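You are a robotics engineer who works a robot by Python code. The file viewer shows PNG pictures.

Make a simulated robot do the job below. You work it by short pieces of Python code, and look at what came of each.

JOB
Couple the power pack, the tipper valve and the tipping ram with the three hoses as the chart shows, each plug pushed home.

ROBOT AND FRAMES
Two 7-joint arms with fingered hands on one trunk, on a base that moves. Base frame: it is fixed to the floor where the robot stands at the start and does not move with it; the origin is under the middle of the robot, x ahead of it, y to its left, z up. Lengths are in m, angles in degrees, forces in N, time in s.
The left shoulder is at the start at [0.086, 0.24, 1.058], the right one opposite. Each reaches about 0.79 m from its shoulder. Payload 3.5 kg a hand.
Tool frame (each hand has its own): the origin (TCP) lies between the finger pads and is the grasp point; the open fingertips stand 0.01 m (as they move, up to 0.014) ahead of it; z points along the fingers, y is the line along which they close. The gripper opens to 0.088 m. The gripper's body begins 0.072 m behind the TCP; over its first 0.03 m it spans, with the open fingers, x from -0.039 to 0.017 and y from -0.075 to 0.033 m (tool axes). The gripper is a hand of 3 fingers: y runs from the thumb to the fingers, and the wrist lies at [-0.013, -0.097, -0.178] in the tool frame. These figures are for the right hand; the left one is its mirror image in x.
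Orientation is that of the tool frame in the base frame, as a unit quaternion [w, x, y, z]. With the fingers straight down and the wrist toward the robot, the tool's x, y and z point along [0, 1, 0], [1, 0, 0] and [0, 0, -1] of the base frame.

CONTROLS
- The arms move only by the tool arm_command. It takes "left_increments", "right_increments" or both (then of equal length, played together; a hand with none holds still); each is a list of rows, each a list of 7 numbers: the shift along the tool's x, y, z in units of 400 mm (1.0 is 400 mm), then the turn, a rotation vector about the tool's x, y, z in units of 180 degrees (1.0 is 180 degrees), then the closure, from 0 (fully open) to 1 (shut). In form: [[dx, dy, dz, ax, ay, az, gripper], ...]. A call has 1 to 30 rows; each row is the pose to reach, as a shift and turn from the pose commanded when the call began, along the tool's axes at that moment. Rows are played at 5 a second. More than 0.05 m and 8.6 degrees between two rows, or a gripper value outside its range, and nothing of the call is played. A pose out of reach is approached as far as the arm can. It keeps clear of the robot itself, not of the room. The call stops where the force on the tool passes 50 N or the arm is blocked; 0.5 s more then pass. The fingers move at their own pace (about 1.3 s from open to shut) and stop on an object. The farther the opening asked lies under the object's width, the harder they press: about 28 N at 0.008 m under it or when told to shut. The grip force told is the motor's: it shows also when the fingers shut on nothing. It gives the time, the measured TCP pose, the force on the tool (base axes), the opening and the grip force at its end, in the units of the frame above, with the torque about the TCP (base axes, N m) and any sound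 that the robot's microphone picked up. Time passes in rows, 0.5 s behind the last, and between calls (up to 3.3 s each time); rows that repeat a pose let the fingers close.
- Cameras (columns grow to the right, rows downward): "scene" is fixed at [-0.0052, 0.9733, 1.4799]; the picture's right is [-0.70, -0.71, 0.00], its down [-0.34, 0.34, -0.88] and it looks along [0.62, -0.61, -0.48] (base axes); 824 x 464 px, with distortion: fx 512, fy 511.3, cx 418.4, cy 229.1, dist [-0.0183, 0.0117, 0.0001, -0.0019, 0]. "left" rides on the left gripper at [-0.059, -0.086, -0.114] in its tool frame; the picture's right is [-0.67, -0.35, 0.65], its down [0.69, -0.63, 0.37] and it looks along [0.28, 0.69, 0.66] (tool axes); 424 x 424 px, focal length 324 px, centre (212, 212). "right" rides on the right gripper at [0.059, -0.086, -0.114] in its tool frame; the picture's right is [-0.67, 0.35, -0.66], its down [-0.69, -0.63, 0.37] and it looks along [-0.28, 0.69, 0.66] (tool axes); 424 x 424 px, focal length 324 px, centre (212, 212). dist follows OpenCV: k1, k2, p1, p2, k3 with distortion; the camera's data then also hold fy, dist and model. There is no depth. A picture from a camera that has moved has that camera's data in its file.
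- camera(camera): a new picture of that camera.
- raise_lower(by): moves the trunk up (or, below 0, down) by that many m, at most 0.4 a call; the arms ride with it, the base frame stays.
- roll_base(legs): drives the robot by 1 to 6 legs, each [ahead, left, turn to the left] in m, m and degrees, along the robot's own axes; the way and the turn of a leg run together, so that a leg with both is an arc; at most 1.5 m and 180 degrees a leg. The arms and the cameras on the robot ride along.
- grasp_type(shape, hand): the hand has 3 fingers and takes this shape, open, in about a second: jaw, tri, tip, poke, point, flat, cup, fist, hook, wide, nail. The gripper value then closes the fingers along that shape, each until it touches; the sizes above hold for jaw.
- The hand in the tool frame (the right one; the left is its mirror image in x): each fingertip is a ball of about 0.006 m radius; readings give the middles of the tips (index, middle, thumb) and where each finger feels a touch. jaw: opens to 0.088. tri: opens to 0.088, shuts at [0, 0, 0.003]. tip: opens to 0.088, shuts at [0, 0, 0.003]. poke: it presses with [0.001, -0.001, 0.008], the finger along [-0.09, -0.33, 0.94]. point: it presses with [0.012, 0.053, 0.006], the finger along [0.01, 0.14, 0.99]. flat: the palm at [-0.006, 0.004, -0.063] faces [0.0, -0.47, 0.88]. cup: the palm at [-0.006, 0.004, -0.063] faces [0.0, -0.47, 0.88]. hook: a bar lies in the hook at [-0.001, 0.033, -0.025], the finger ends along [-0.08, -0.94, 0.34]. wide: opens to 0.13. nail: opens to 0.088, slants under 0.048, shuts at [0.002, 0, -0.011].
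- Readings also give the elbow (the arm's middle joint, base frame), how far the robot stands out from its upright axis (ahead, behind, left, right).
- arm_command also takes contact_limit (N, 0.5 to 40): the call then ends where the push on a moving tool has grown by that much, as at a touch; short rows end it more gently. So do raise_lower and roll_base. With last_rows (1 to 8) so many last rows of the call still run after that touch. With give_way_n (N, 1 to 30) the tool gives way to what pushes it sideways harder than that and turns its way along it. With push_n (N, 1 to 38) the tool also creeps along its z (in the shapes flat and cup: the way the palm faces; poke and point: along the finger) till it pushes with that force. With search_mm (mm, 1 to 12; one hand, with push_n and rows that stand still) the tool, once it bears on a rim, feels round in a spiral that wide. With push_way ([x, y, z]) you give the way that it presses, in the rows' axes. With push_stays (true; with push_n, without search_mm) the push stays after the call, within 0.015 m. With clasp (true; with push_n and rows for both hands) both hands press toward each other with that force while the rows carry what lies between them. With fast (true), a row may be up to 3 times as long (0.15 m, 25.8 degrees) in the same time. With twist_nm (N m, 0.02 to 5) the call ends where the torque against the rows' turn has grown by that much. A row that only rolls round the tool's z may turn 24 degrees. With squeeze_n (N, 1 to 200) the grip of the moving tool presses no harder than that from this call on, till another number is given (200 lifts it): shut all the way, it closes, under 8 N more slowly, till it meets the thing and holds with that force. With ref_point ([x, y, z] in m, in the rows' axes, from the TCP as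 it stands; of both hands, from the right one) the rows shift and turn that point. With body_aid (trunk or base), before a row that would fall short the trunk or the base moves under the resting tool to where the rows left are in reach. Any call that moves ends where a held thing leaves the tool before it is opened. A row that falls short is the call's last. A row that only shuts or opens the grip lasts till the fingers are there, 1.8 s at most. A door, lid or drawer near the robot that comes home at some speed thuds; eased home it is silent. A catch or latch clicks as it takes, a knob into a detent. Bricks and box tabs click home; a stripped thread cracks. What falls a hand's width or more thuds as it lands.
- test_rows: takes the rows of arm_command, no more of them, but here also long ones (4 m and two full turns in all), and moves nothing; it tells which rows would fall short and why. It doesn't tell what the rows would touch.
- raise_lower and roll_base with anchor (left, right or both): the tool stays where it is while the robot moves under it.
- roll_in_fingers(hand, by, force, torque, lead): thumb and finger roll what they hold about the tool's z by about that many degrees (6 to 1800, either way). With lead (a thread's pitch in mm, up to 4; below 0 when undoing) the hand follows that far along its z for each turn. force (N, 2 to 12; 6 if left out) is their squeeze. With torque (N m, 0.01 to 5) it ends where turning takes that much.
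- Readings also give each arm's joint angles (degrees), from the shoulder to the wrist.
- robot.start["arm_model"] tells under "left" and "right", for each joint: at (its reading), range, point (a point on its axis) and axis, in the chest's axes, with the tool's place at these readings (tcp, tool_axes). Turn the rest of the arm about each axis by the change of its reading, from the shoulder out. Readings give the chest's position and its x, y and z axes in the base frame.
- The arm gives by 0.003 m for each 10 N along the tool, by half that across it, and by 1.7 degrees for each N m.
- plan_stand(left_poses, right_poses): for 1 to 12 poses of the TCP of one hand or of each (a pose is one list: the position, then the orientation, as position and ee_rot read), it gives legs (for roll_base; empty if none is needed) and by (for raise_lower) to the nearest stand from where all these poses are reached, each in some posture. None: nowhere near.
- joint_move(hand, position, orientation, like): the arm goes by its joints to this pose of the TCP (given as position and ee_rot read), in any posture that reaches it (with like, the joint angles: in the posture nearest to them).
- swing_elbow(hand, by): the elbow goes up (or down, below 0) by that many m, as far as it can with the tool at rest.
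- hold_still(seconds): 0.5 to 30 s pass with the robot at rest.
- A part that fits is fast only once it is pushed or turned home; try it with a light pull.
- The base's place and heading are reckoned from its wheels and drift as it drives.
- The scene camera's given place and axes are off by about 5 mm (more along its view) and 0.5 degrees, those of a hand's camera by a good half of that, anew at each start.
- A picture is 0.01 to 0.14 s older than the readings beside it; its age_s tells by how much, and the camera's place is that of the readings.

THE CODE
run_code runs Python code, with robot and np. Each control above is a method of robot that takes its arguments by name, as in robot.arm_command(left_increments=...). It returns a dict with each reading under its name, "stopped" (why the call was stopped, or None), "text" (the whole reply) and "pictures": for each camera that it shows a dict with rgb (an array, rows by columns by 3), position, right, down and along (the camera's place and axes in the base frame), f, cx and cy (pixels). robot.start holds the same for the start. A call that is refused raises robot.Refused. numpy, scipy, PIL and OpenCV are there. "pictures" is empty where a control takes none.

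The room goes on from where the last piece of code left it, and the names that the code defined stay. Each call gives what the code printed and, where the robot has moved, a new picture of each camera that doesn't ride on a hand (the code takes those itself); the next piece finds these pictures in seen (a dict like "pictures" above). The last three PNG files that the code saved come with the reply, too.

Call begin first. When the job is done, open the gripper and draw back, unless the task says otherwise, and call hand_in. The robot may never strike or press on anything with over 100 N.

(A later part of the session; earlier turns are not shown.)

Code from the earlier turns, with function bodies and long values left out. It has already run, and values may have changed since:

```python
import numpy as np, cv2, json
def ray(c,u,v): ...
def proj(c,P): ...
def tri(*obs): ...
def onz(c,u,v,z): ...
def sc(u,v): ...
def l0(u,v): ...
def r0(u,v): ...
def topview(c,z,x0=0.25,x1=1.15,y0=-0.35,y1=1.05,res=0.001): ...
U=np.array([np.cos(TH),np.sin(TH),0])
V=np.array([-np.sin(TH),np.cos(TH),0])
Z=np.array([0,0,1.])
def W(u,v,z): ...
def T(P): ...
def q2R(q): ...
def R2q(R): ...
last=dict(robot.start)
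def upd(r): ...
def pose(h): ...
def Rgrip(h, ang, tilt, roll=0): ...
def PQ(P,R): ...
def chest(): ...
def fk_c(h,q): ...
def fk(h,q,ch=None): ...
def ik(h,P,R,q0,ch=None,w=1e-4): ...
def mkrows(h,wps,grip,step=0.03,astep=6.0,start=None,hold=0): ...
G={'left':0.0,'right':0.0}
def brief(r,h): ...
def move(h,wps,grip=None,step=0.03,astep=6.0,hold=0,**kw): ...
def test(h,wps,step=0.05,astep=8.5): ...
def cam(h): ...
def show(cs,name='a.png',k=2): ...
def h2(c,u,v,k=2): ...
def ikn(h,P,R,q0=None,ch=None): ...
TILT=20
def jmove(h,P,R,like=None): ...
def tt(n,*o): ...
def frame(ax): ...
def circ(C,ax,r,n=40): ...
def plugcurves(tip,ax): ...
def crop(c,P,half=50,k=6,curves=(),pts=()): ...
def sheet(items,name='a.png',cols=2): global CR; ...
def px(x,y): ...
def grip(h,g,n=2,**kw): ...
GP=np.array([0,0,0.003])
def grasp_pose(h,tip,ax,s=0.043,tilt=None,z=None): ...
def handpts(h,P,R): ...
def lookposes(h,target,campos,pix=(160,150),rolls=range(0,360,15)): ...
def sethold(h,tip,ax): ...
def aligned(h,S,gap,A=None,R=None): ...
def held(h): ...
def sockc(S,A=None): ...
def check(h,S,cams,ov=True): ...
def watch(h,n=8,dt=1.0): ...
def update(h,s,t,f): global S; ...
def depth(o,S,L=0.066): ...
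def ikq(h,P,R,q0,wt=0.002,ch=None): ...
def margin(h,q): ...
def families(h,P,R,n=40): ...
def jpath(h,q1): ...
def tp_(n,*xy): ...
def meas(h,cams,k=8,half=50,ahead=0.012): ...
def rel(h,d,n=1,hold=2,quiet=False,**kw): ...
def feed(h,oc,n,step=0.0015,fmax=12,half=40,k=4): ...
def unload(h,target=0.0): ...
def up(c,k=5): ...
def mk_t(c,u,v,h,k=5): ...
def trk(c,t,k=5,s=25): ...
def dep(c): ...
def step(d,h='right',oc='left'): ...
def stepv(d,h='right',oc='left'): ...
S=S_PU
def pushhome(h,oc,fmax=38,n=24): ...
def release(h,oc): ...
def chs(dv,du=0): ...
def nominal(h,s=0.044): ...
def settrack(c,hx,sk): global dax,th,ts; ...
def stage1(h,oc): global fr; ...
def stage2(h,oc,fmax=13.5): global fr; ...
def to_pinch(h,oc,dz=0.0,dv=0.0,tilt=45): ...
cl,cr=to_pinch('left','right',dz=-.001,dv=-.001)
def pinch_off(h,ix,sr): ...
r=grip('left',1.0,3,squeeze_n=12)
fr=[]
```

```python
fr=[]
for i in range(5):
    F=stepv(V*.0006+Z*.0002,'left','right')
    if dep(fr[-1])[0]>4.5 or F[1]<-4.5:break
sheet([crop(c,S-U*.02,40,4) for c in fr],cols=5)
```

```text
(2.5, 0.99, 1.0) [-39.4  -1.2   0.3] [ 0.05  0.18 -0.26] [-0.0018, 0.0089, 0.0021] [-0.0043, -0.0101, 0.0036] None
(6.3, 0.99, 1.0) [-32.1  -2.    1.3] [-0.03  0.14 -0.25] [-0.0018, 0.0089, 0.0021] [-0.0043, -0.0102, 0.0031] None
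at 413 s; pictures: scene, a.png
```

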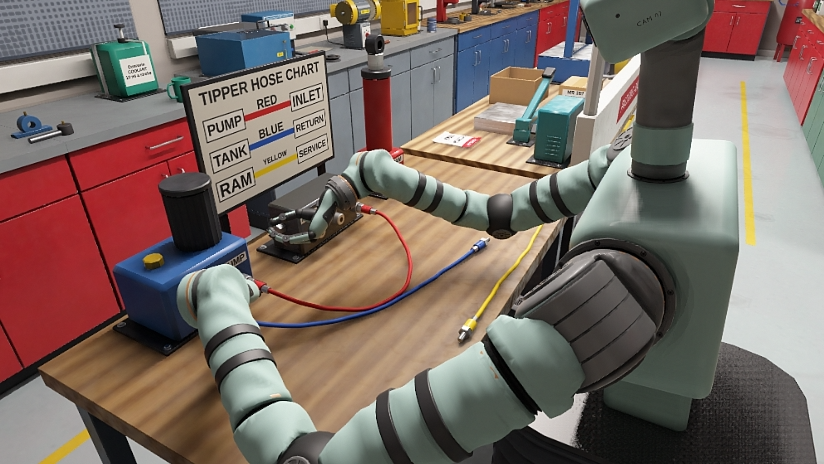

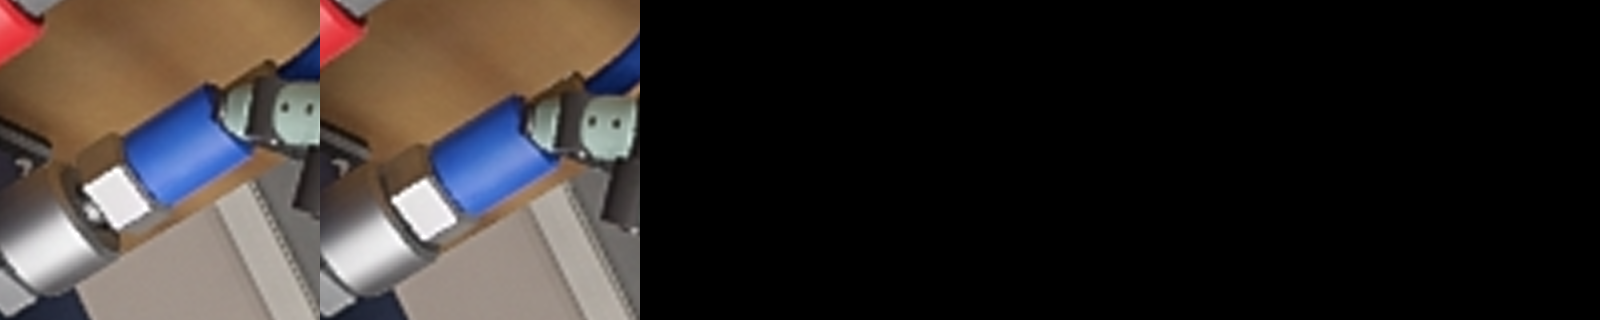

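```python
F=stepv(U*.0015,'left','right')
def release(h,oc):
    F=T(last[h+'_mean force'])
    for i in range(10):
        r=rel(h,-U*.004+V*np.clip(F[1]*.0002,-.0007,.0007)+Z*np.clip(F[2]*.0002,-.0007,.0007),2,quiet=True,hold=2);F=T(r[h+'_mean force'])
        if F[0]>-12:break
    print(np.round(F,1))
    r=grip(h,0.6,1)
    r=rel(h,Z*.05-U*.018,5,contact_limit=5)
    c=cam(oc);print(dep(c));c2=cam(h);sheet([crop(c,S-U*.02,44,9),crop(c2,S-U*.02,44,9)])
release('left','right')
```

```text
(6.3, 0.99, 1.0) [-34.8  -1.7   1.2] [ 0.    0.11 -0.29] [-0.0018, 0.0089, 0.0021] [-0.0043, -0.0102, 0.0031] None
[-10.2  -1.5   2.8]
left t=419.0 stop: None uvz [0.8889 0.4892 0.9461] F [-0.5 -0.   0.2] M [-0.01 -0.02  0.05] w 0.0349 g 0.1 q [43.8, 43.5, -23.2, 89.6, 89.1, -62.9, -62.0]
   | left_mean force: [0.33, 0.21, -0.03]
   | right_mean force: [-0.07, -0.12, 0.07]
   | left joints allow a turn about the tool's z of: [260.0, -90.0]
   tips [[0.0004, 0.0217, 0.0038], [0.0071, -0.0037, -0.0407], [-0.0004, -0.0242, 0.0021]]
left t=421.7 stop: None uvz [0.8753 0.4888 0.9952] F [ 0.2  0.2 -0.4] M [ 0.02  0.03 -0.02] w 0.0354 g 0.1 q [46.3, 48.1, -22.8, 96.4, 90.7, -66.9, -52.5]
   | left_mean force: [0.11, -0.02, 0.17]
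   | right_mean force: [-0.22, -0.14, 0.17]
   | left joints allow a turn about the tool's z of: [260.0, -100.0]
(5.9, 0.99, 1.0)
at 422 s; pictures: scene, a.png
```

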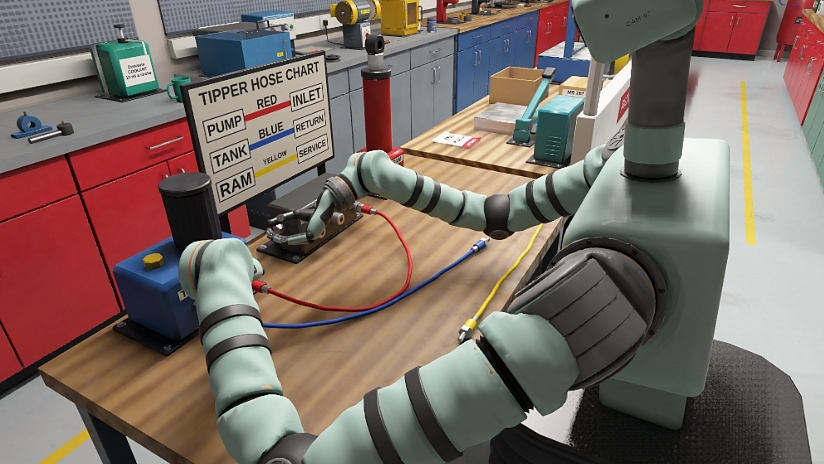

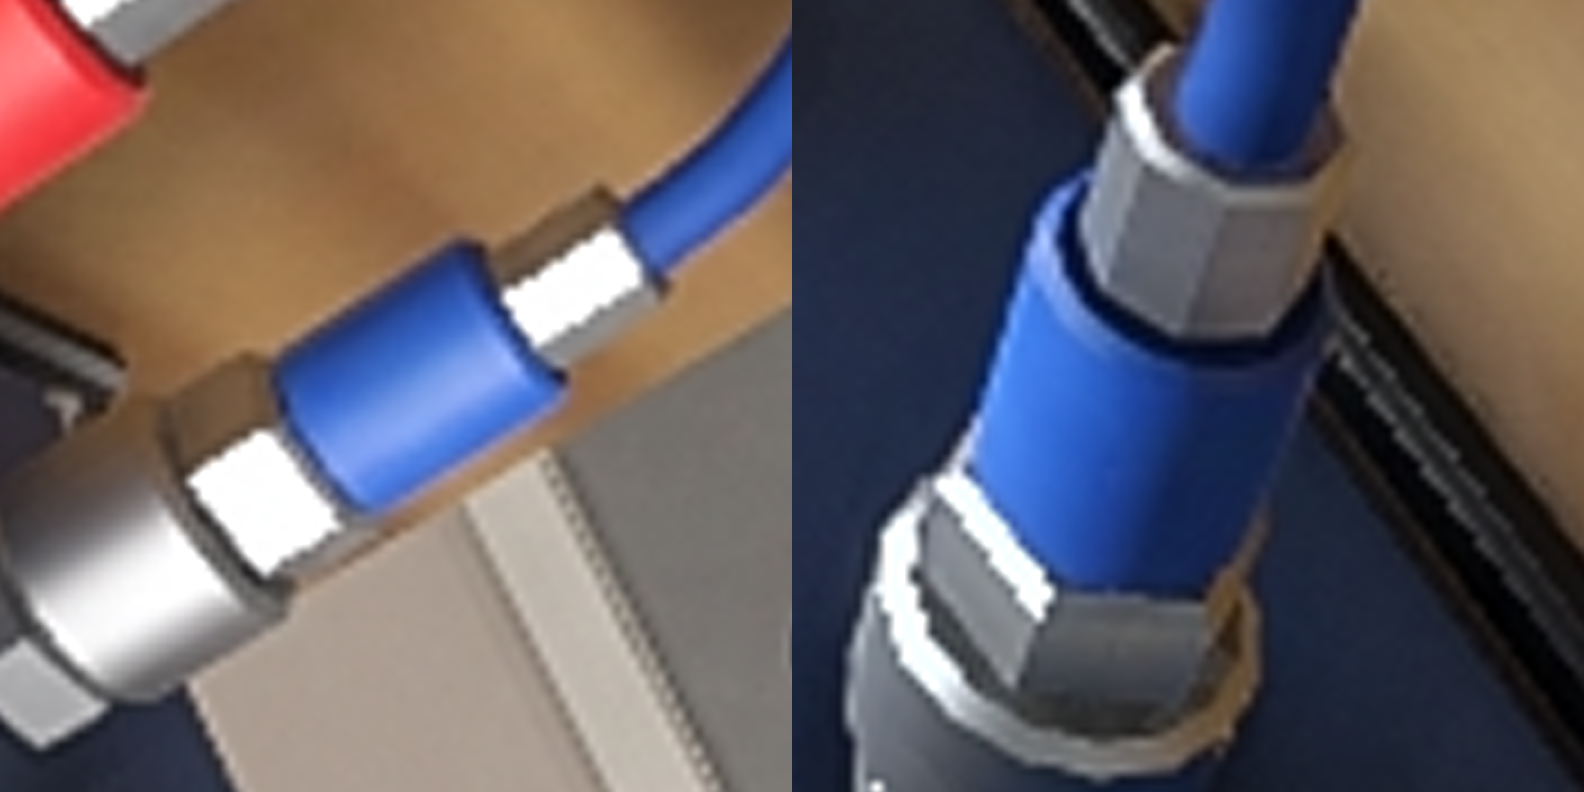

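```python
S_TK=S.copy()
r=rel('left',Z*.06-U*.03,4,hold=0)
sc1=seen['scene'];X=onz(sc1,484,242.5,.89);print(T(X),T(onz(sc1,493,235,.89)))
for du in [0,-.05]:
  for dv in [0,.05]:
    q,e=ikn('right',X,Rgrip('right',-90,20),ch=chs(dv,du));print(du,dv,np.round(q),round(e,4),T(fk('right',q,chs(dv,du))[2][3]))
P,R=pose('right')
wp=[(P+W(-.04,-.08,.05),R),(W(.76,.08,1.08),Rgrip('right',0,10))]
r=move('right',wp,step=0.025,astep=5,hold=1);print(T(r['right_elbow']))
```

```text
left t=423.0 stop: None uvz [0.8444 0.4889 1.0559] F [0.2 0.8 0. ] M [-0.01  0.   -0.01] w 0.0354 g 0.0 q [49.2, 55.2, -21.5, 105.5, 95.4, -71.5, -41.8]
   | left joints allow a turn about the tool's z of: [220.0, -120.0]
[ 0.6258 -0.0201  0.89  ] [ 0.6205 -0.0624  0.89  ]
0 0 [   3.   34.   -8.  141.   49. -126.   62.] 0.0063 [ 0.3305 -0.1129  0.9182]
0 0.05 [ 13.  87. -33. 141.  51. -90.  90.] 0.0002 [ 0.3646 -0.1932  1.1397]
-0.05 0 [  30.   71.  -41.  134.   58. -106.   91.] 0.0001 [ 0.3762 -0.2138  1.0789]
-0.05 0.05 [ 20.  78. -32. 132.  55. -92.  81.] 0.0001 [ 0.3389 -0.1824  1.1034]
right t=428.4 stop: None uvz [0.7595 0.0803 1.0826] F [ 0.  -0.5  0.2] M [ 0.02 -0.02 -0.01] w 0.0076 g 0.1 q [62.0, 66.7, -30.2, 99.9, 136.5, -97.0, -18.7]
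   | right joints allow a turn about the tool's z of: [140.0, -40.0]
[ 0.5228 -0.1723  1.1531]
at 428 s; pictures: scene
```

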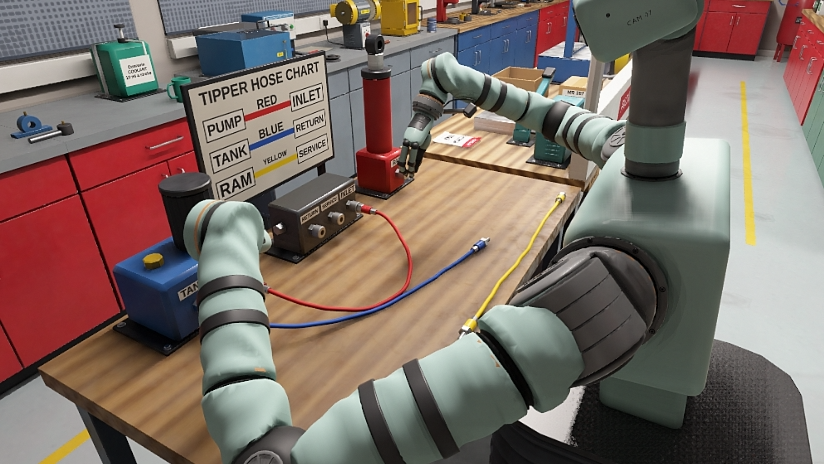

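```python
r=upd(robot.roll_base(legs=[[-0.06,0.0,0]]));print(r['stopped'],T(np.r_[r['robot x, y, heading'][:2],0]),r['robot x, y, heading'][2])
wp=[(W(.66,-.02,1.04),Rgrip('right',-50,5)),(W(.61,-.09,1.0),Rgrip('right',-95,0))]
r=move('right',wp,grip=0.6,hold=2);RV=[cam('right')];print(T(r['right_elbow']))
r=move('right',(W(.635,-.025,.97),Rgrip('right',-97,20)),hold=2);RV.append(cam('right'));print(T(r['right_elbow']))
X=W(.635,-.025,.89)
sheet([crop(c,X,80,5) for c in RV])
```

```text
None [0.2112 0.2912 0.    ] 17.4
right t=434.3 stop: None uvz [ 0.6132 -0.0903  0.9989] F [ 0.7 -0.1 -0.9] M [-0.02  0.03 -0.02] w 0.0322 g 0.1 q [18.5, 119.0, -27.3, 131.7, 77.1, -43.1, 75.8]
   | left_mean force: [0.21, -0.1, 0.09]
   | right_mean force: [0.05, -0.02, -0.14]
   | right joints allow a turn about the tool's z of: [60.0, -10.0]
[ 0.2888 -0.2117  1.3074]
right t=435.7 stop: None uvz [ 0.6325 -0.0274  0.9699] F [-0.5 -0.4  0.1] M [ 0.01  0.02 -0.01] w 0.0325 g 0.1 q [43.3, 76.7, -39.4, 136.1, 81.0, -120.0, 103.6]
   | left_mean force: [-0.72, -0.18, -0.26]
   | right_mean force: [0.23, 0.03, -0.03]
   | right joints allow a turn about the tool's z of: [20.0, -150.0]
[ 0.3953 -0.2131  1.1346]
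at 436 s; pictures: scene, a.png
```

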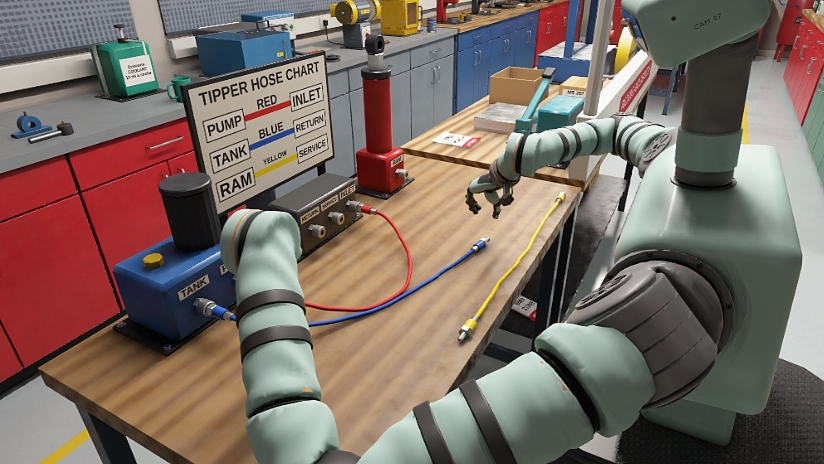

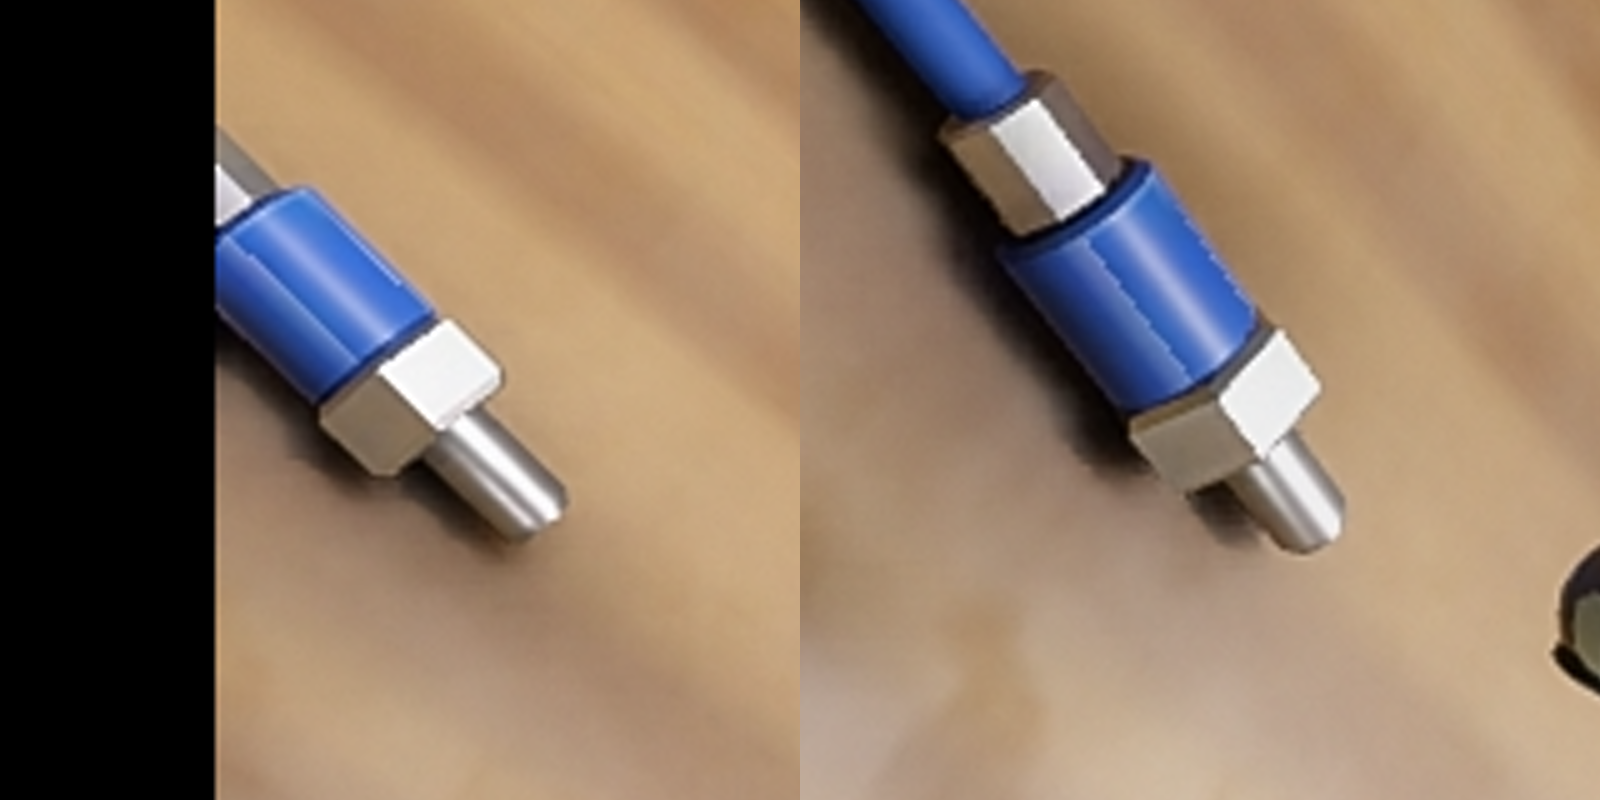

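```python
tip=tp_('tip',(543,523),(1315,532));sr=tp_('sleeve rear',(252,228),(1072,208))
fe=onz(*px(995,103),(tip[2]+sr[2])/2);print(T(fe))
ax=(tip-fe);ax[2]=0;ax/=np.linalg.norm(ax);print(T(ax),np.linalg.norm(tip-fe))
Pg,Rg=grasp_pose('right',tip,ax,s=0.044,z=0.890)
r=move('right',(Pg+Z*0.025,Rg),hold=1)
r=move('right',(Pg,Rg),step=0.003,contact_limit=3,hold=1);print(T(Pg),T(r['right_elbow']))
c=cam('right');P,R=pose('right');sheet([crop(c,P,100,4,plugcurves(tip,ax),[P+R@GP])],cols=1)
```

```text
tip [ 0.6317 -0.0487  0.8906] [0.2 0.2]
sleeve rear [0.6414 0.0033 0.8917] [0.6 0.6]
[0.6438 0.0172 0.8912]
[-0.1798 -0.9837  0.    ] 0.06699193764835792
right t=436.6 stop: None uvz [ 0.6399 -0.0028  0.9174] F [-1.  -0.1  0.6] M [ 0.02  0.02 -0.03] w 0.0325 g 0.0 q [42.6, 67.0, -46.8, 131.6, 73.4, -124.8, 110.7]
   | right joints allow a turn about the tool's z of: [20.0, -320.0]
right t=438.8 stop: None uvz [ 0.6409 -0.0039  0.8936] F [ 0.  -1.3  0.6] M [-0.03  0.01  0.02] w 0.0325 g 0.1 q [40.4, 65.4, -48.4, 129.2, 68.0, -121.4, 108.4]
   | right joints allow a turn about the tool's z of: [20.0, -320.0]
[ 0.6398 -0.0044  0.8928] [ 0.4149 -0.1871  1.0738]
at 439 s; pictures: scene, a.png
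```

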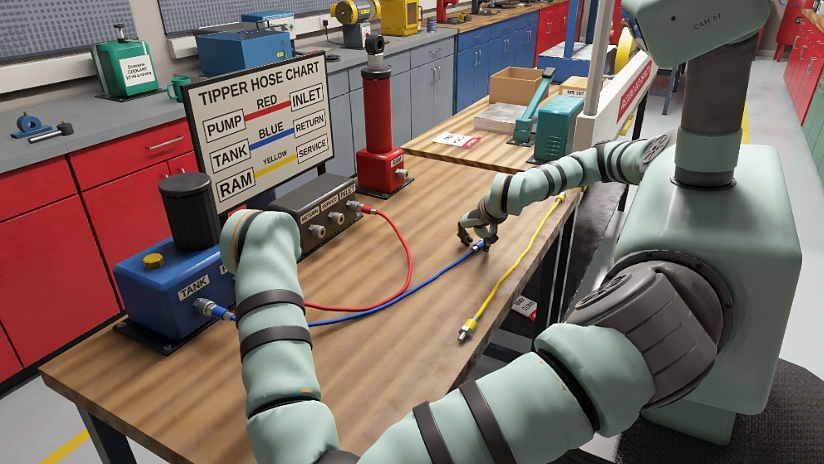

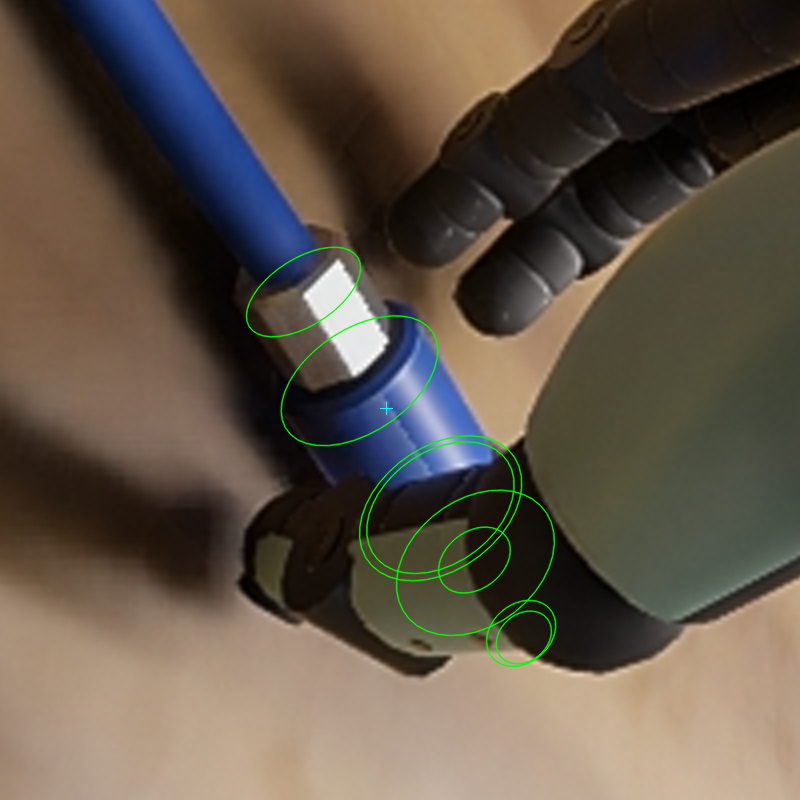

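```python
r=rel('right',-Z*.0015-ax*.001,quiet=True,contact_limit=3)
r=grip('right',1.0,3,squeeze_n=14)
P,R=pose('right')
r=move('right',[(P+Z*0.02+V*.004,R),(P+W(.02,.04,.07),Rgrip('right',-85,TILT))],step=0.01,astep=4,hold=1)
r=move('left',(W(.79,.47,1.07),Rgrip('left',0,30)),grip=0.9,hold=0)
r=upd(robot.roll_base(legs=[[0.055,0,0]]));print(r['stopped'],T(np.r_[r['robot x, y, heading'][:2],0]),r['robot x, y, heading'][2]);brief(r,'right')
wp=[(W(.77,.13,.965),Rgrip('right',-40,TILT)),(W(.85,.174,.947),Rgrip('right',0,TILT))]
test('right',wp)
r=move('right',wp,step=0.012,astep=4,hold=2);print('elbow',T(r['right_elbow']))
show([cam('right')])
o=lookposes('left',W(.90,.174,.94),W(.83,.45,1.05),pix=(264,150))
```

```text
right t=441.5 stop: None uvz [ 0.6403 -0.0035  0.8926] F [ 0.3 -0.6  4.6] M [-0.03 -0.03  0.01] w 0.0098 g 14.0 q [40.4, 65.1, -48.6, 129.0, 67.5, -121.4, 108.4]
   | left_mean force: [-0.12, -0.03, 0.07]
   | right_mean force: [0.98, -0.03, 3.57]
   | right_touch: [[0.007, 0.0085, 0.0059], [-0.009, 0.0087, 0.0042], [-0.0003, -0.0111, 0.003]]
   | right joints allow a turn about the tool's z of: [20.0, -320.0]
   tips [[0.006, 0.0112, 0.0042], [-0.009, 0.0103, 0.0042], [0.0008, -0.0148, 0.0028]]
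right t=444.1 stop: None uvz [0.66   0.037  0.9631] F [-0.3 -0.5 -1.4] M [-0.02  0.01 -0.01] w 0.0098 g 14.0 q [48.8, 65.8, -43.5, 132.7, 76.3, -119.1, 94.4]
   | right_touch: [[0.0046, 0.0074, 0.0042], [-0.0093, 0.0072, 0.0034], [0.0007, -0.0123, 0.0031]]
   | right joints allow a turn about the tool's z of: [20.0, -150.0]
left t=445.8 stop: None uvz [0.7892 0.4707 1.0695] F [ 0.2  0.1 -0.9] M [ 0.01 -0.    0.01] w 0.0097 g 0.1 q [61.6, 54.5, -29.1, 95.4, 109.8, -83.1, -32.7]
   | right_touch: [[0.0049, 0.0072, 0.0037], [-0.0084, 0.0071, 0.0026], [0.0009, -0.0125, 0.0029]]
   | left joints allow a turn about the tool's z of: [210.0, -180.0]
None [0.2659 0.2966 0.    ] 16.7
right t=447.4 stop: None uvz [0.7174 0.0371 0.9631] F [ 0.7 -0.5  0.1] M [ 0.02 -0.02  0.01] w 0.0101 g 14.1 q [48.9, 65.9, -43.4, 132.7, 76.8, -119.1, 94.4]
   | right_touch: [[0.005, 0.0073, 0.0037], [-0.0081, 0.0075, 0.003], [0.0009, -0.0118, 0.0031]]
every row is in reach
right fingertips at the last pose, as now bent (base frame): [[0.756, 0.421, 0.942], [0.767, 0.424, 0.947], [0.767, 0.397, 0.944]]
right t=452.6 stop: None uvz [0.8491 0.1738 0.9475] F [ 0.4 -0.4 -1.1] M [ 0.01 -0.03  0.01] w 0.0102 g 14.2 q [60.2, 44.4, -41.3, 84.9, 104.4, -74.9, -36.1]
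   | left_mean force: [-0.03, 0.15, 0.05]
   | right_mean force: [-0.11, -0.23, -0.92]
   | right_touch: [[0.0056, 0.0065, 0.0035], [-0.0081, 0.0066, 0.0031], [0.001, -0.0121, 0.0037]]
   | right joints allow a turn about the tool's z of: [170.0, -200.0]
elbow [ 0.5697 -0.0932  1.075 ]
0 q [ 48.  22. -18.  62. 127. -83.  57.] tcp [0.8194 0.3254 0.9593] zmin 0.910 umax 0.900 v 0.291..0.536 elb [0.55 0.6  0.98]
1 q [ 53.  20. -15.  53. 126. -89.  42.] tcp [0.8305 0.3316 0.9507] zmin 0.919 umax 0.912 v 0.294..0.543 elb [0.57 0.59 1.  ]
2 q [ 58.  18. -13.  45. 124. -93.  27.] tcp [0.8438 0.3371 0.9454] zmin 0.935 umax 0.926 v 0.296..0.546 elb [0.58 0.57 1.02]
3 q [ 63.  17. -11.  38. 121. -95.  12.] tcp [0.8584 0.3414 0.9438] zmin 0.936 umax 0.941 v 0.297..0.545 elb [0.6  0.56 1.04]
4 q [ 67.  17. -10.  32. 118. -96.  -3.] tcp [0.8732 0.3444 0.9458] zmin 0.929 umax 0.954 v 0.296..0.541 elb [0.61 0.55 1.06]
5 q [ 70.  17. -10.  31. 115. -95. -17.] tcp [0.8874 0.3457 0.9515] zmin 0.928 umax 0.961 v 0.294..0.533 elb [0.61 0.55 1.08]
6 q [ 71.  18. -13.  34. 113. -92. -28.] tcp [0.8999 0.3454 0.9603] zmin 0.933 umax 0.961 v 0.290..0.523 elb [0.62 0.55 1.08]
7 q [ 70.  19. -16.  40. 112. -89. -38.] tcp [0.9099 0.3434 0.9718] zmin 0.943 umax 0.953 v 0.286..0.510 elb [0.61 0.55 1.08]
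8 q [ 69.  21. -19.  48. 110. -85. -48.] tcp [0.9166 0.3398 0.985 ] zmin 0.957 umax 0.940 v 0.281..0.496 elb [0.61 0.56 1.07]
9 q [ 67.  23. -22.  56. 108. -80. -57.] tcp [0.9197 0.3349 0.9992] zmin 0.975 umax 0.932 v 0.275..0.482 elb [0.61 0.58 1.07]
10 q [ 65.  25. -24.  64. 105. -75. -67.] tcp [0.9189 0.3291 1.0134] zmin 0.996 umax 0.938 v 0.269..0.478 elb [0.6  0.59 1.06]
11 q [ 63.  27. -27.  72. 102. -70. -77.] tcp [0.9143 0.3227 1.0265] zmin 1.018 umax 0.942 v 0.264..0.476 elb [0.6  0.6  1.06]
12 q [ 61.  29. -28.  79.  98. -65. -88.] tcp [0.9062 0.3161 1.0377] zmin 1.027 umax 0.939 v 0.260..0.477 elb [0.59 0.61 1.05]
13 q [  58.   31.  -30.   86.   95.  -60. -100.] tcp [0.8951 0.3099 1.0463] zmin 1.027 umax 0.931 v 0.256..0.478 elb [0.58 0.63 1.04]
14 q [  55.   32.  -31.   91.   92.  -56. -114.] tcp [0.8818 0.3044 1.0515] zmin 1.013 umax 0.917 v 0.254..0.481 elb [0.57 0.64 1.03]
15 q [  52.   33.  -31.   95.   91.  -51. -130.] tcp [0.8672 0.3001 1.0532] zmin 0.999 umax 0.899 v 0.254..0.484 elb [0.56 0.64 1.02]
16 q [ 87.  55. -91.  98.  48.   8. -99.] tcp [0.8523 0.2971 1.0512] zmin 0.984 umax 0.878 v 0.254..0.489 elb [0.59 0.68 1.19]
17 q [ 42.  26. -23.  77. 125. -69.  88.] tcp [0.8066 0.3125 0.9836] zmin 0.910 umax 0.871 v 0.281..0.515 elb [0.52 0.63 0.97]
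18 q [ 44.  24. -20.  70. 127. -76.  72.] tcp [0.8113 0.3189 0.9705] zmin 0.908 umax 0.886 v 0.286..0.527 elb [0.53 0.61 0.97]
at 453 s; pictures: scene, a.png
```

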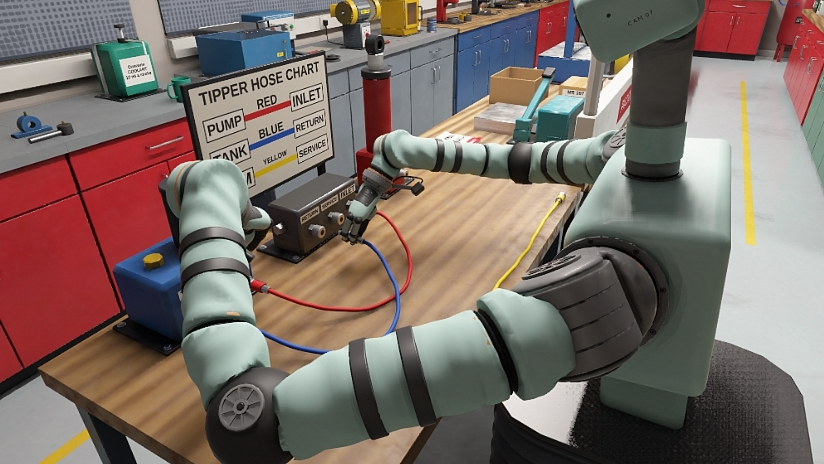

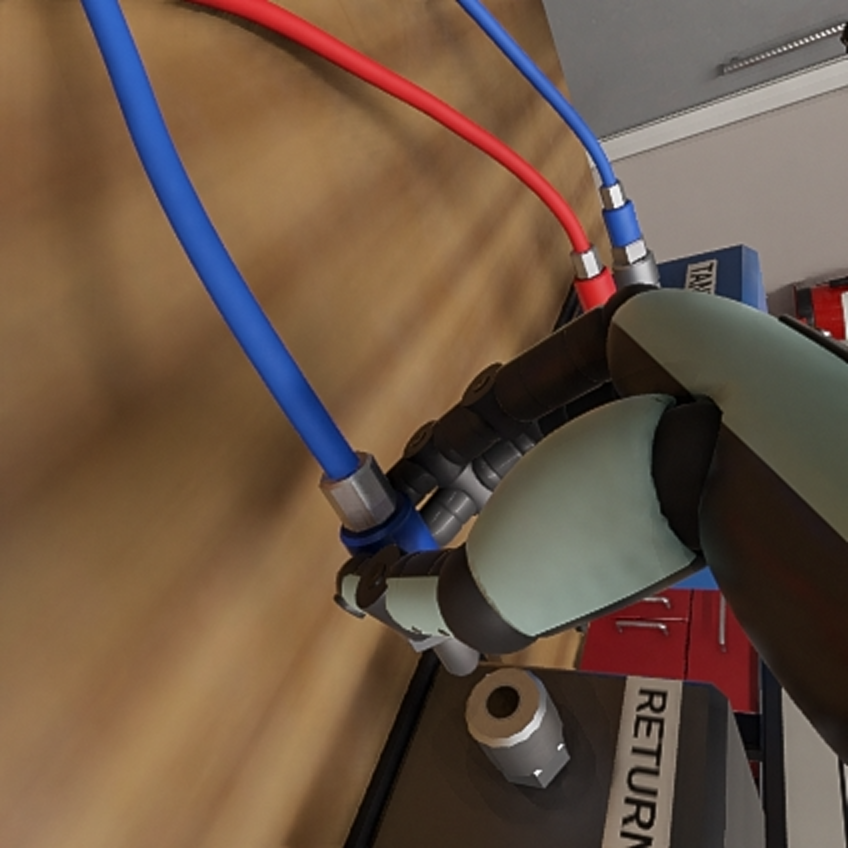

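```python
k=o[14]
wp=[(k['P'],k['R'])]
test('left',wp)
r=move('left',wp,step=0.02,astep=5,hold=2);print(T(r['left_elbow']))
r=grip('right',1.0,2,squeeze_n=12)
nominal('right')
cr=cam('right');cl=cam('left');meas('right',[cr,cl],ahead=.018)
```

```text
every row is in reach
left fingertips at the last pose, as now bent (base frame): [[0.758, 0.537, 1.048], [0.72, 0.554, 1.065], [0.762, 0.556, 1.057]]
left t=456.8 stop: None uvz [0.883  0.3033 1.0539] F [-0.8  0.4  0.5] M [ 0.01 -0.04  0.03] w 0.0106 g 0.1 q [54.3, 29.6, -27.4, 91.5, 90.8, -59.3, -112.9]
   | left_mean force: [0.24, -0.25, -0.05]
   | right_mean force: [0.0, 0.18, -0.94]
   | right_touch: [[0.0057, 0.0083, 0.0029], [-0.0101, 0.0072, 0.0028], [0.0001, -0.0121, 0.0034]]
   | left joints allow a turn about the tool's z of: [270.0, -110.0]
[0.566  0.6276 1.0207]
right t=457.3 stop: None uvz [0.8493 0.1734 0.9474] F [ 0.9 -0.3 -0.8] M [-0.03 -0.02 -0.02] w 0.0106 g 12.5 q [60.2, 44.4, -41.3, 85.0, 104.4, -74.9, -36.0]
   | left_mean force: [0.13, -0.19, 0.02]
   | right_mean force: [-0.39, 0.11, -0.96]
   | right_touch: [[0.0054, 0.0066, 0.0041], [-0.0083, 0.0076, 0.0028], [-0.0005, -0.0127, 0.0023]]
   | right joints allow a turn about the tool's z of: [170.0, -200.0]
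   tips [[0.0052, 0.011, 0.0048], [-0.0082, 0.0099, 0.0029], [-0.0007, -0.0162, 0.0034]]
at 457 s; pictures: scene, a.png
```

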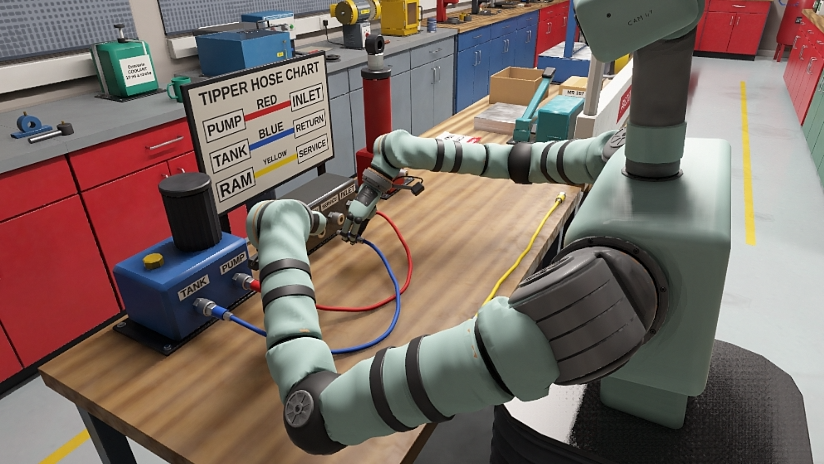

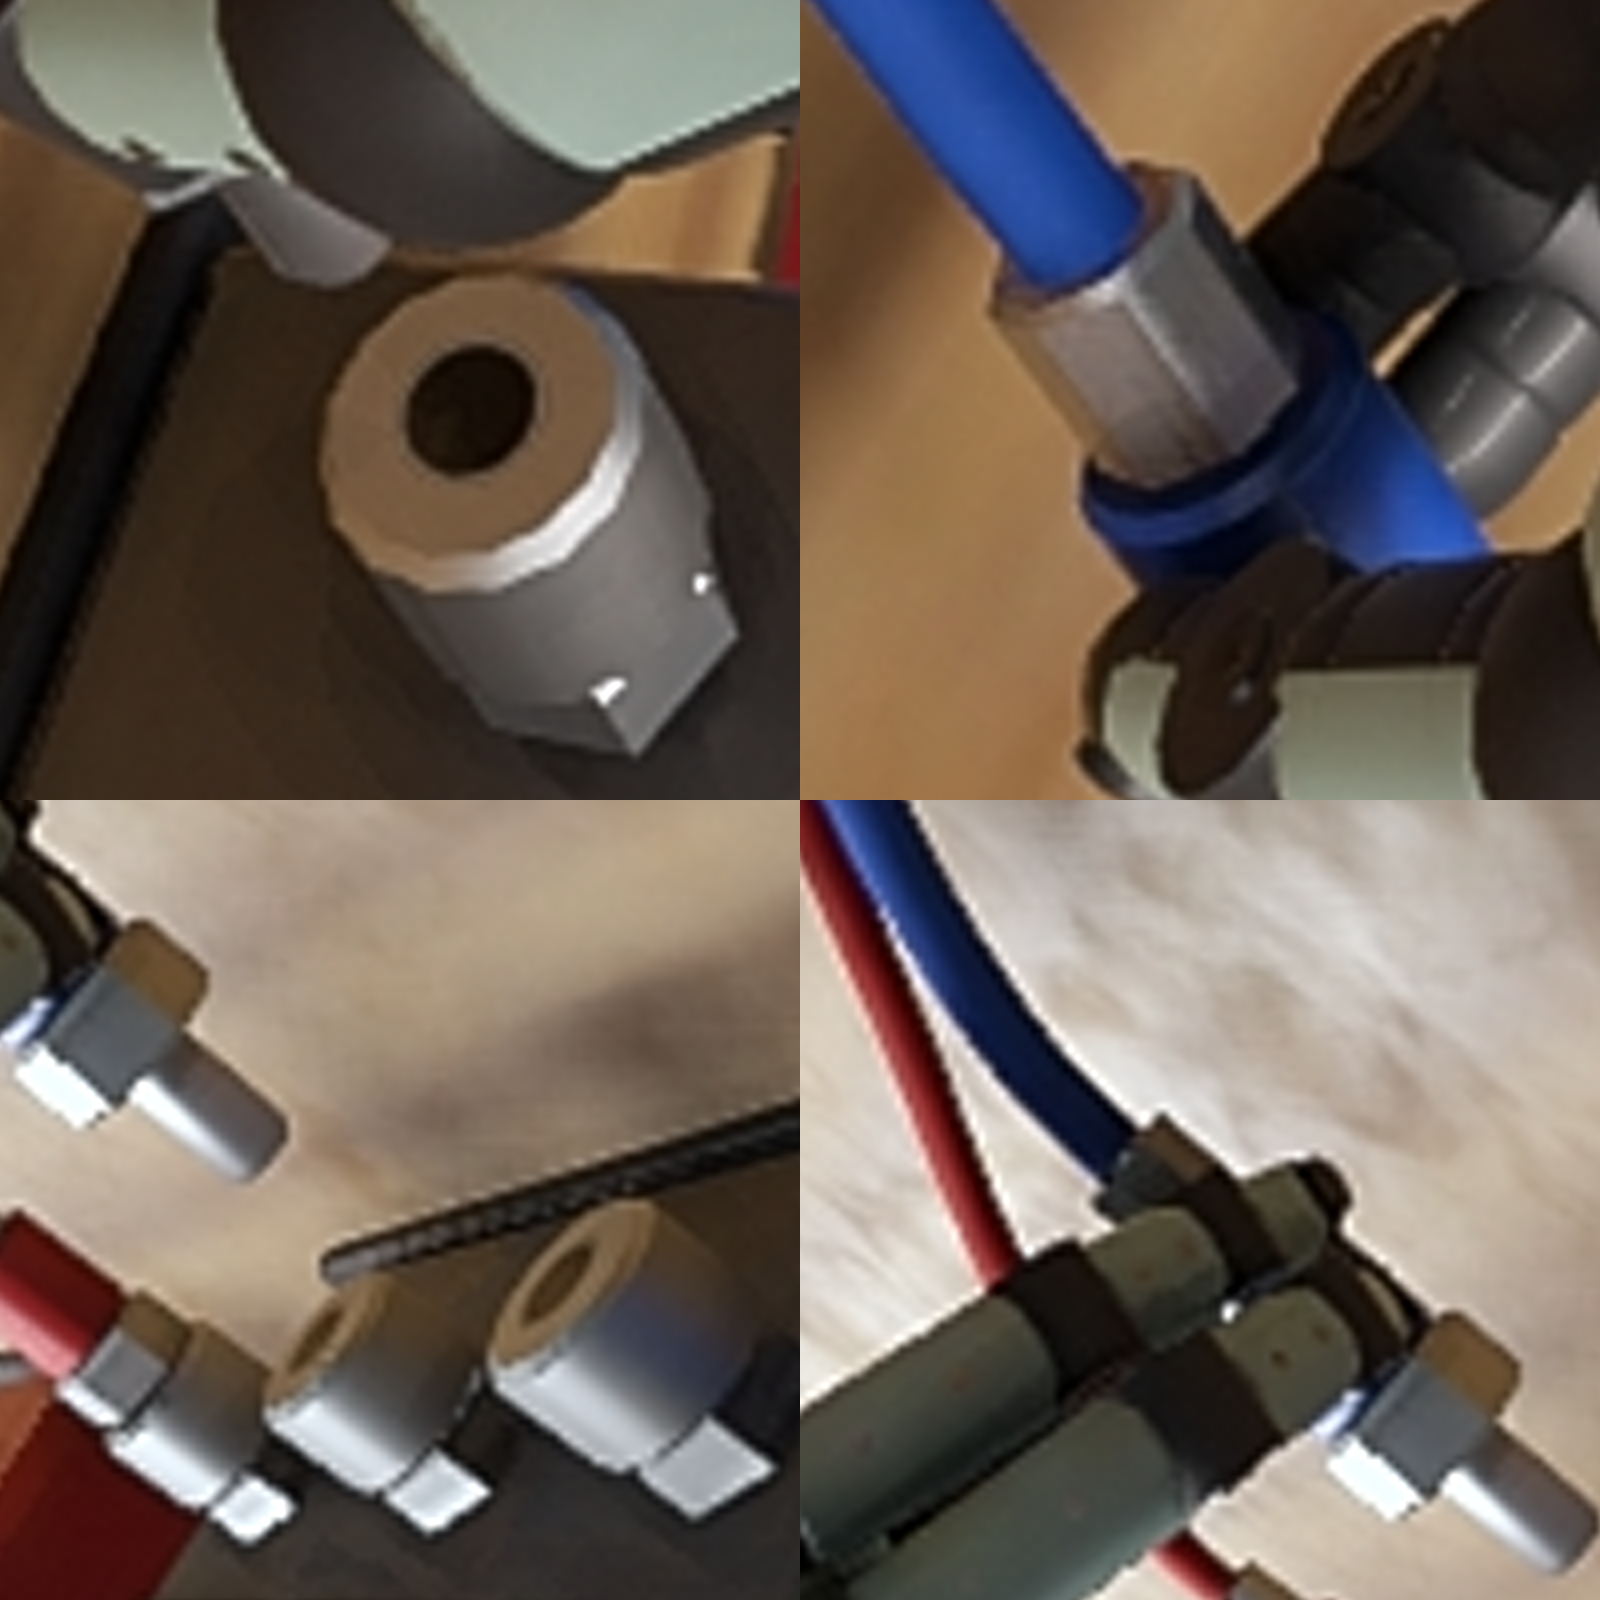

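```python
update('right',[(471,409),(559,1285)],[(333,235),(270,1156)],[(1088,240),(1127,1160)])
r=move('right',aligned('right',S,0.005),step=0.004,astep=1,hold=3)
r=upd(robot.hold_still(seconds=1.5))
cr=cam('right');cl=cam('left');meas('right',[cr,cl],k=10,half=40,ahead=0)
```

```text
sock [0.9295 0.1819 0.9427] [2.1 2.1]
tip [0.8948 0.1739 0.9481] [2.2 2.2]
ferr [0.8285 0.1735 0.9446] [2.1 2.1]
axis [0.9986 0.0063 0.0529] len 0.06632307436488907 tip-sock [-0.0348 -0.0079  0.0054]
held (array([-0.043 ,  0.0005,  0.0149]), array([-0.9562,  0.0078,  0.2925]))
right t=459.7 stop: None uvz [0.8774 0.1798 0.9434] F [-0.6 -0.5 -1.6] M [-0.01  0.    0.01] w 0.0107 g 12.5 q [65.0, 39.2, -41.9, 72.4, 108.0, -77.8, -40.0]
   | left_mean force: [0.31, 0.0, 0.08]
   | right_mean force: [-0.27, 0.29, -0.76]
   | right_touch: [[0.0051, 0.0069, 0.0043], [-0.0099, 0.0062, 0.0029], [-0.0004, -0.0115, 0.0039]]
   | right joints allow a turn about the tool's z of: [190.0, -60.0]
at 461 s; pictures: scene, a.png
```

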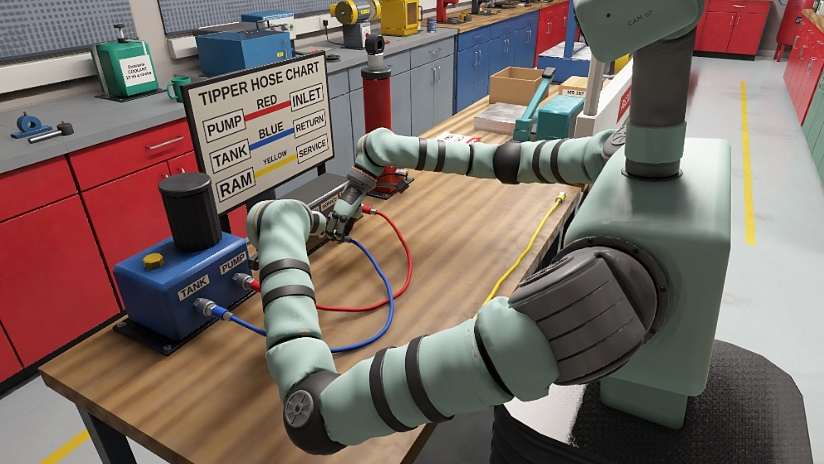

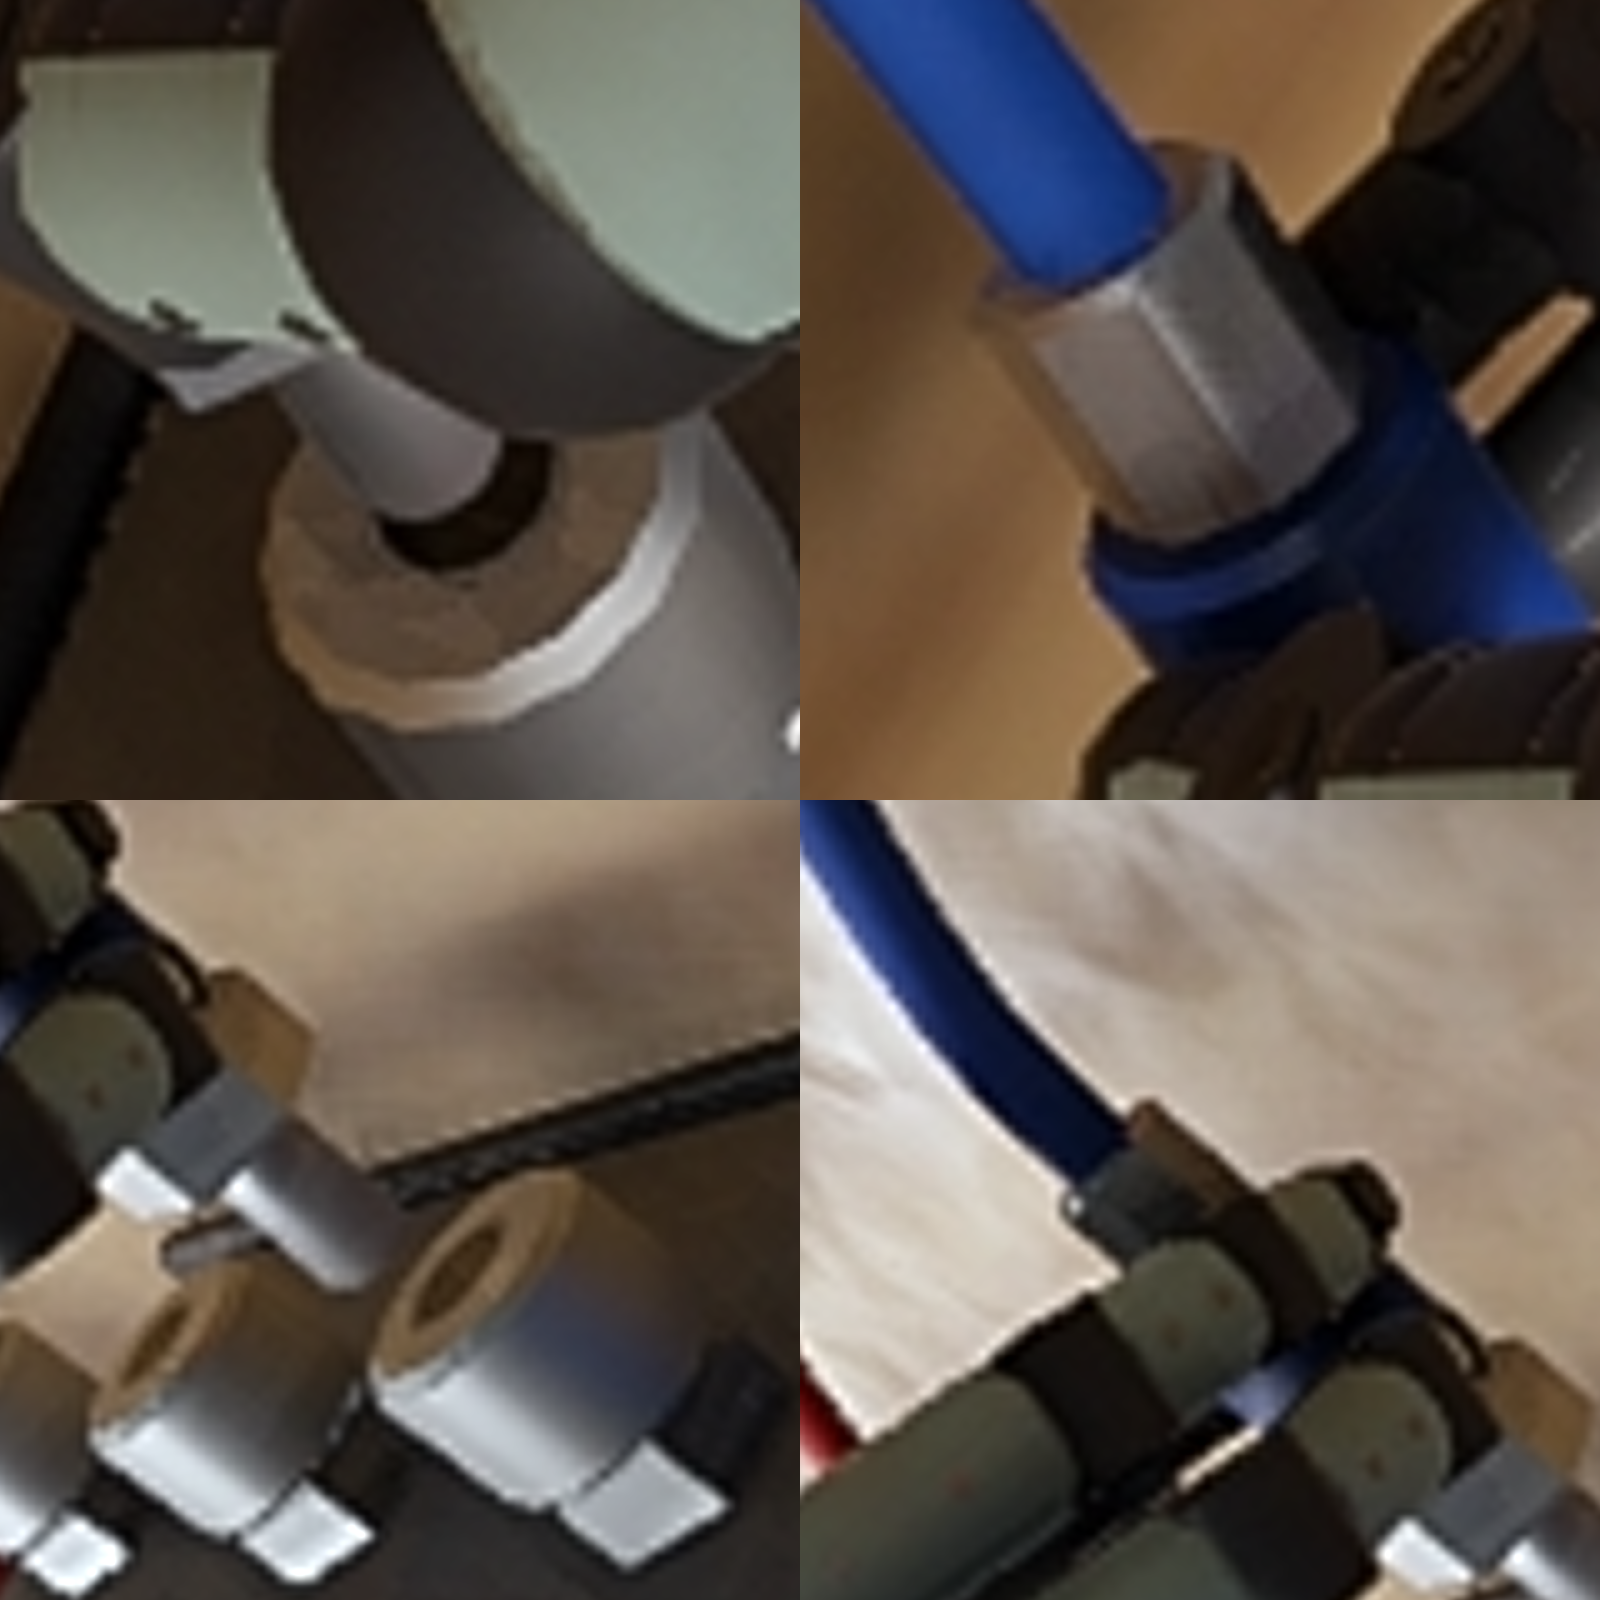

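```python
update('right',[(467,486),(458,1275)],[(430,452),(385,1252)],[(1103,235),(1103,1160)])
tp,a=held('right');d=S-tp;d=d-U*(d@U);print(T(d))
r=rel('right',d+U*0.002,2)
cr=cam('right');cl=cam('left');meas('right',[cr,cl],k=10,half=40,ahead=0)
```

```text
sock [0.9307 0.1796 0.9429] [0.9 0.9]
tip [0.9242 0.1775 0.9445] [1. 1.]
ferr [0.8578 0.1799 0.9434] [0.8 0.8]
axis [ 0.9992 -0.0368  0.0164] len 0.06649291153299929 tip-sock [-0.0065 -0.0021  0.0016]
held (array([-0.0451, -0.0019,  0.0128]), array([-0.9596, -0.0279,  0.2799]))
[ 0.      0.0021 -0.0016]
right t=462.1 stop: None uvz [0.8811 0.1847 0.9434] F [ 0.5  0.6 -0.6] M [-0.02 -0.02  0.03] w 0.0108 g 11.8 q [65.3, 38.5, -42.0, 71.5, 107.8, -77.7, -40.3]
   | left_mean force: [0.15, -0.29, 0.06]
   | right_mean force: [0.07, -0.07, -0.81]
   | right_touch: [[0.0053, 0.0071, 0.0039], [-0.0104, 0.0069, 0.003], [-0.0002, -0.0113, 0.0023]]
   | right joints allow a turn about the tool's z of: [170.0, -60.0]
at 462 s; pictures: scene, a.png
```

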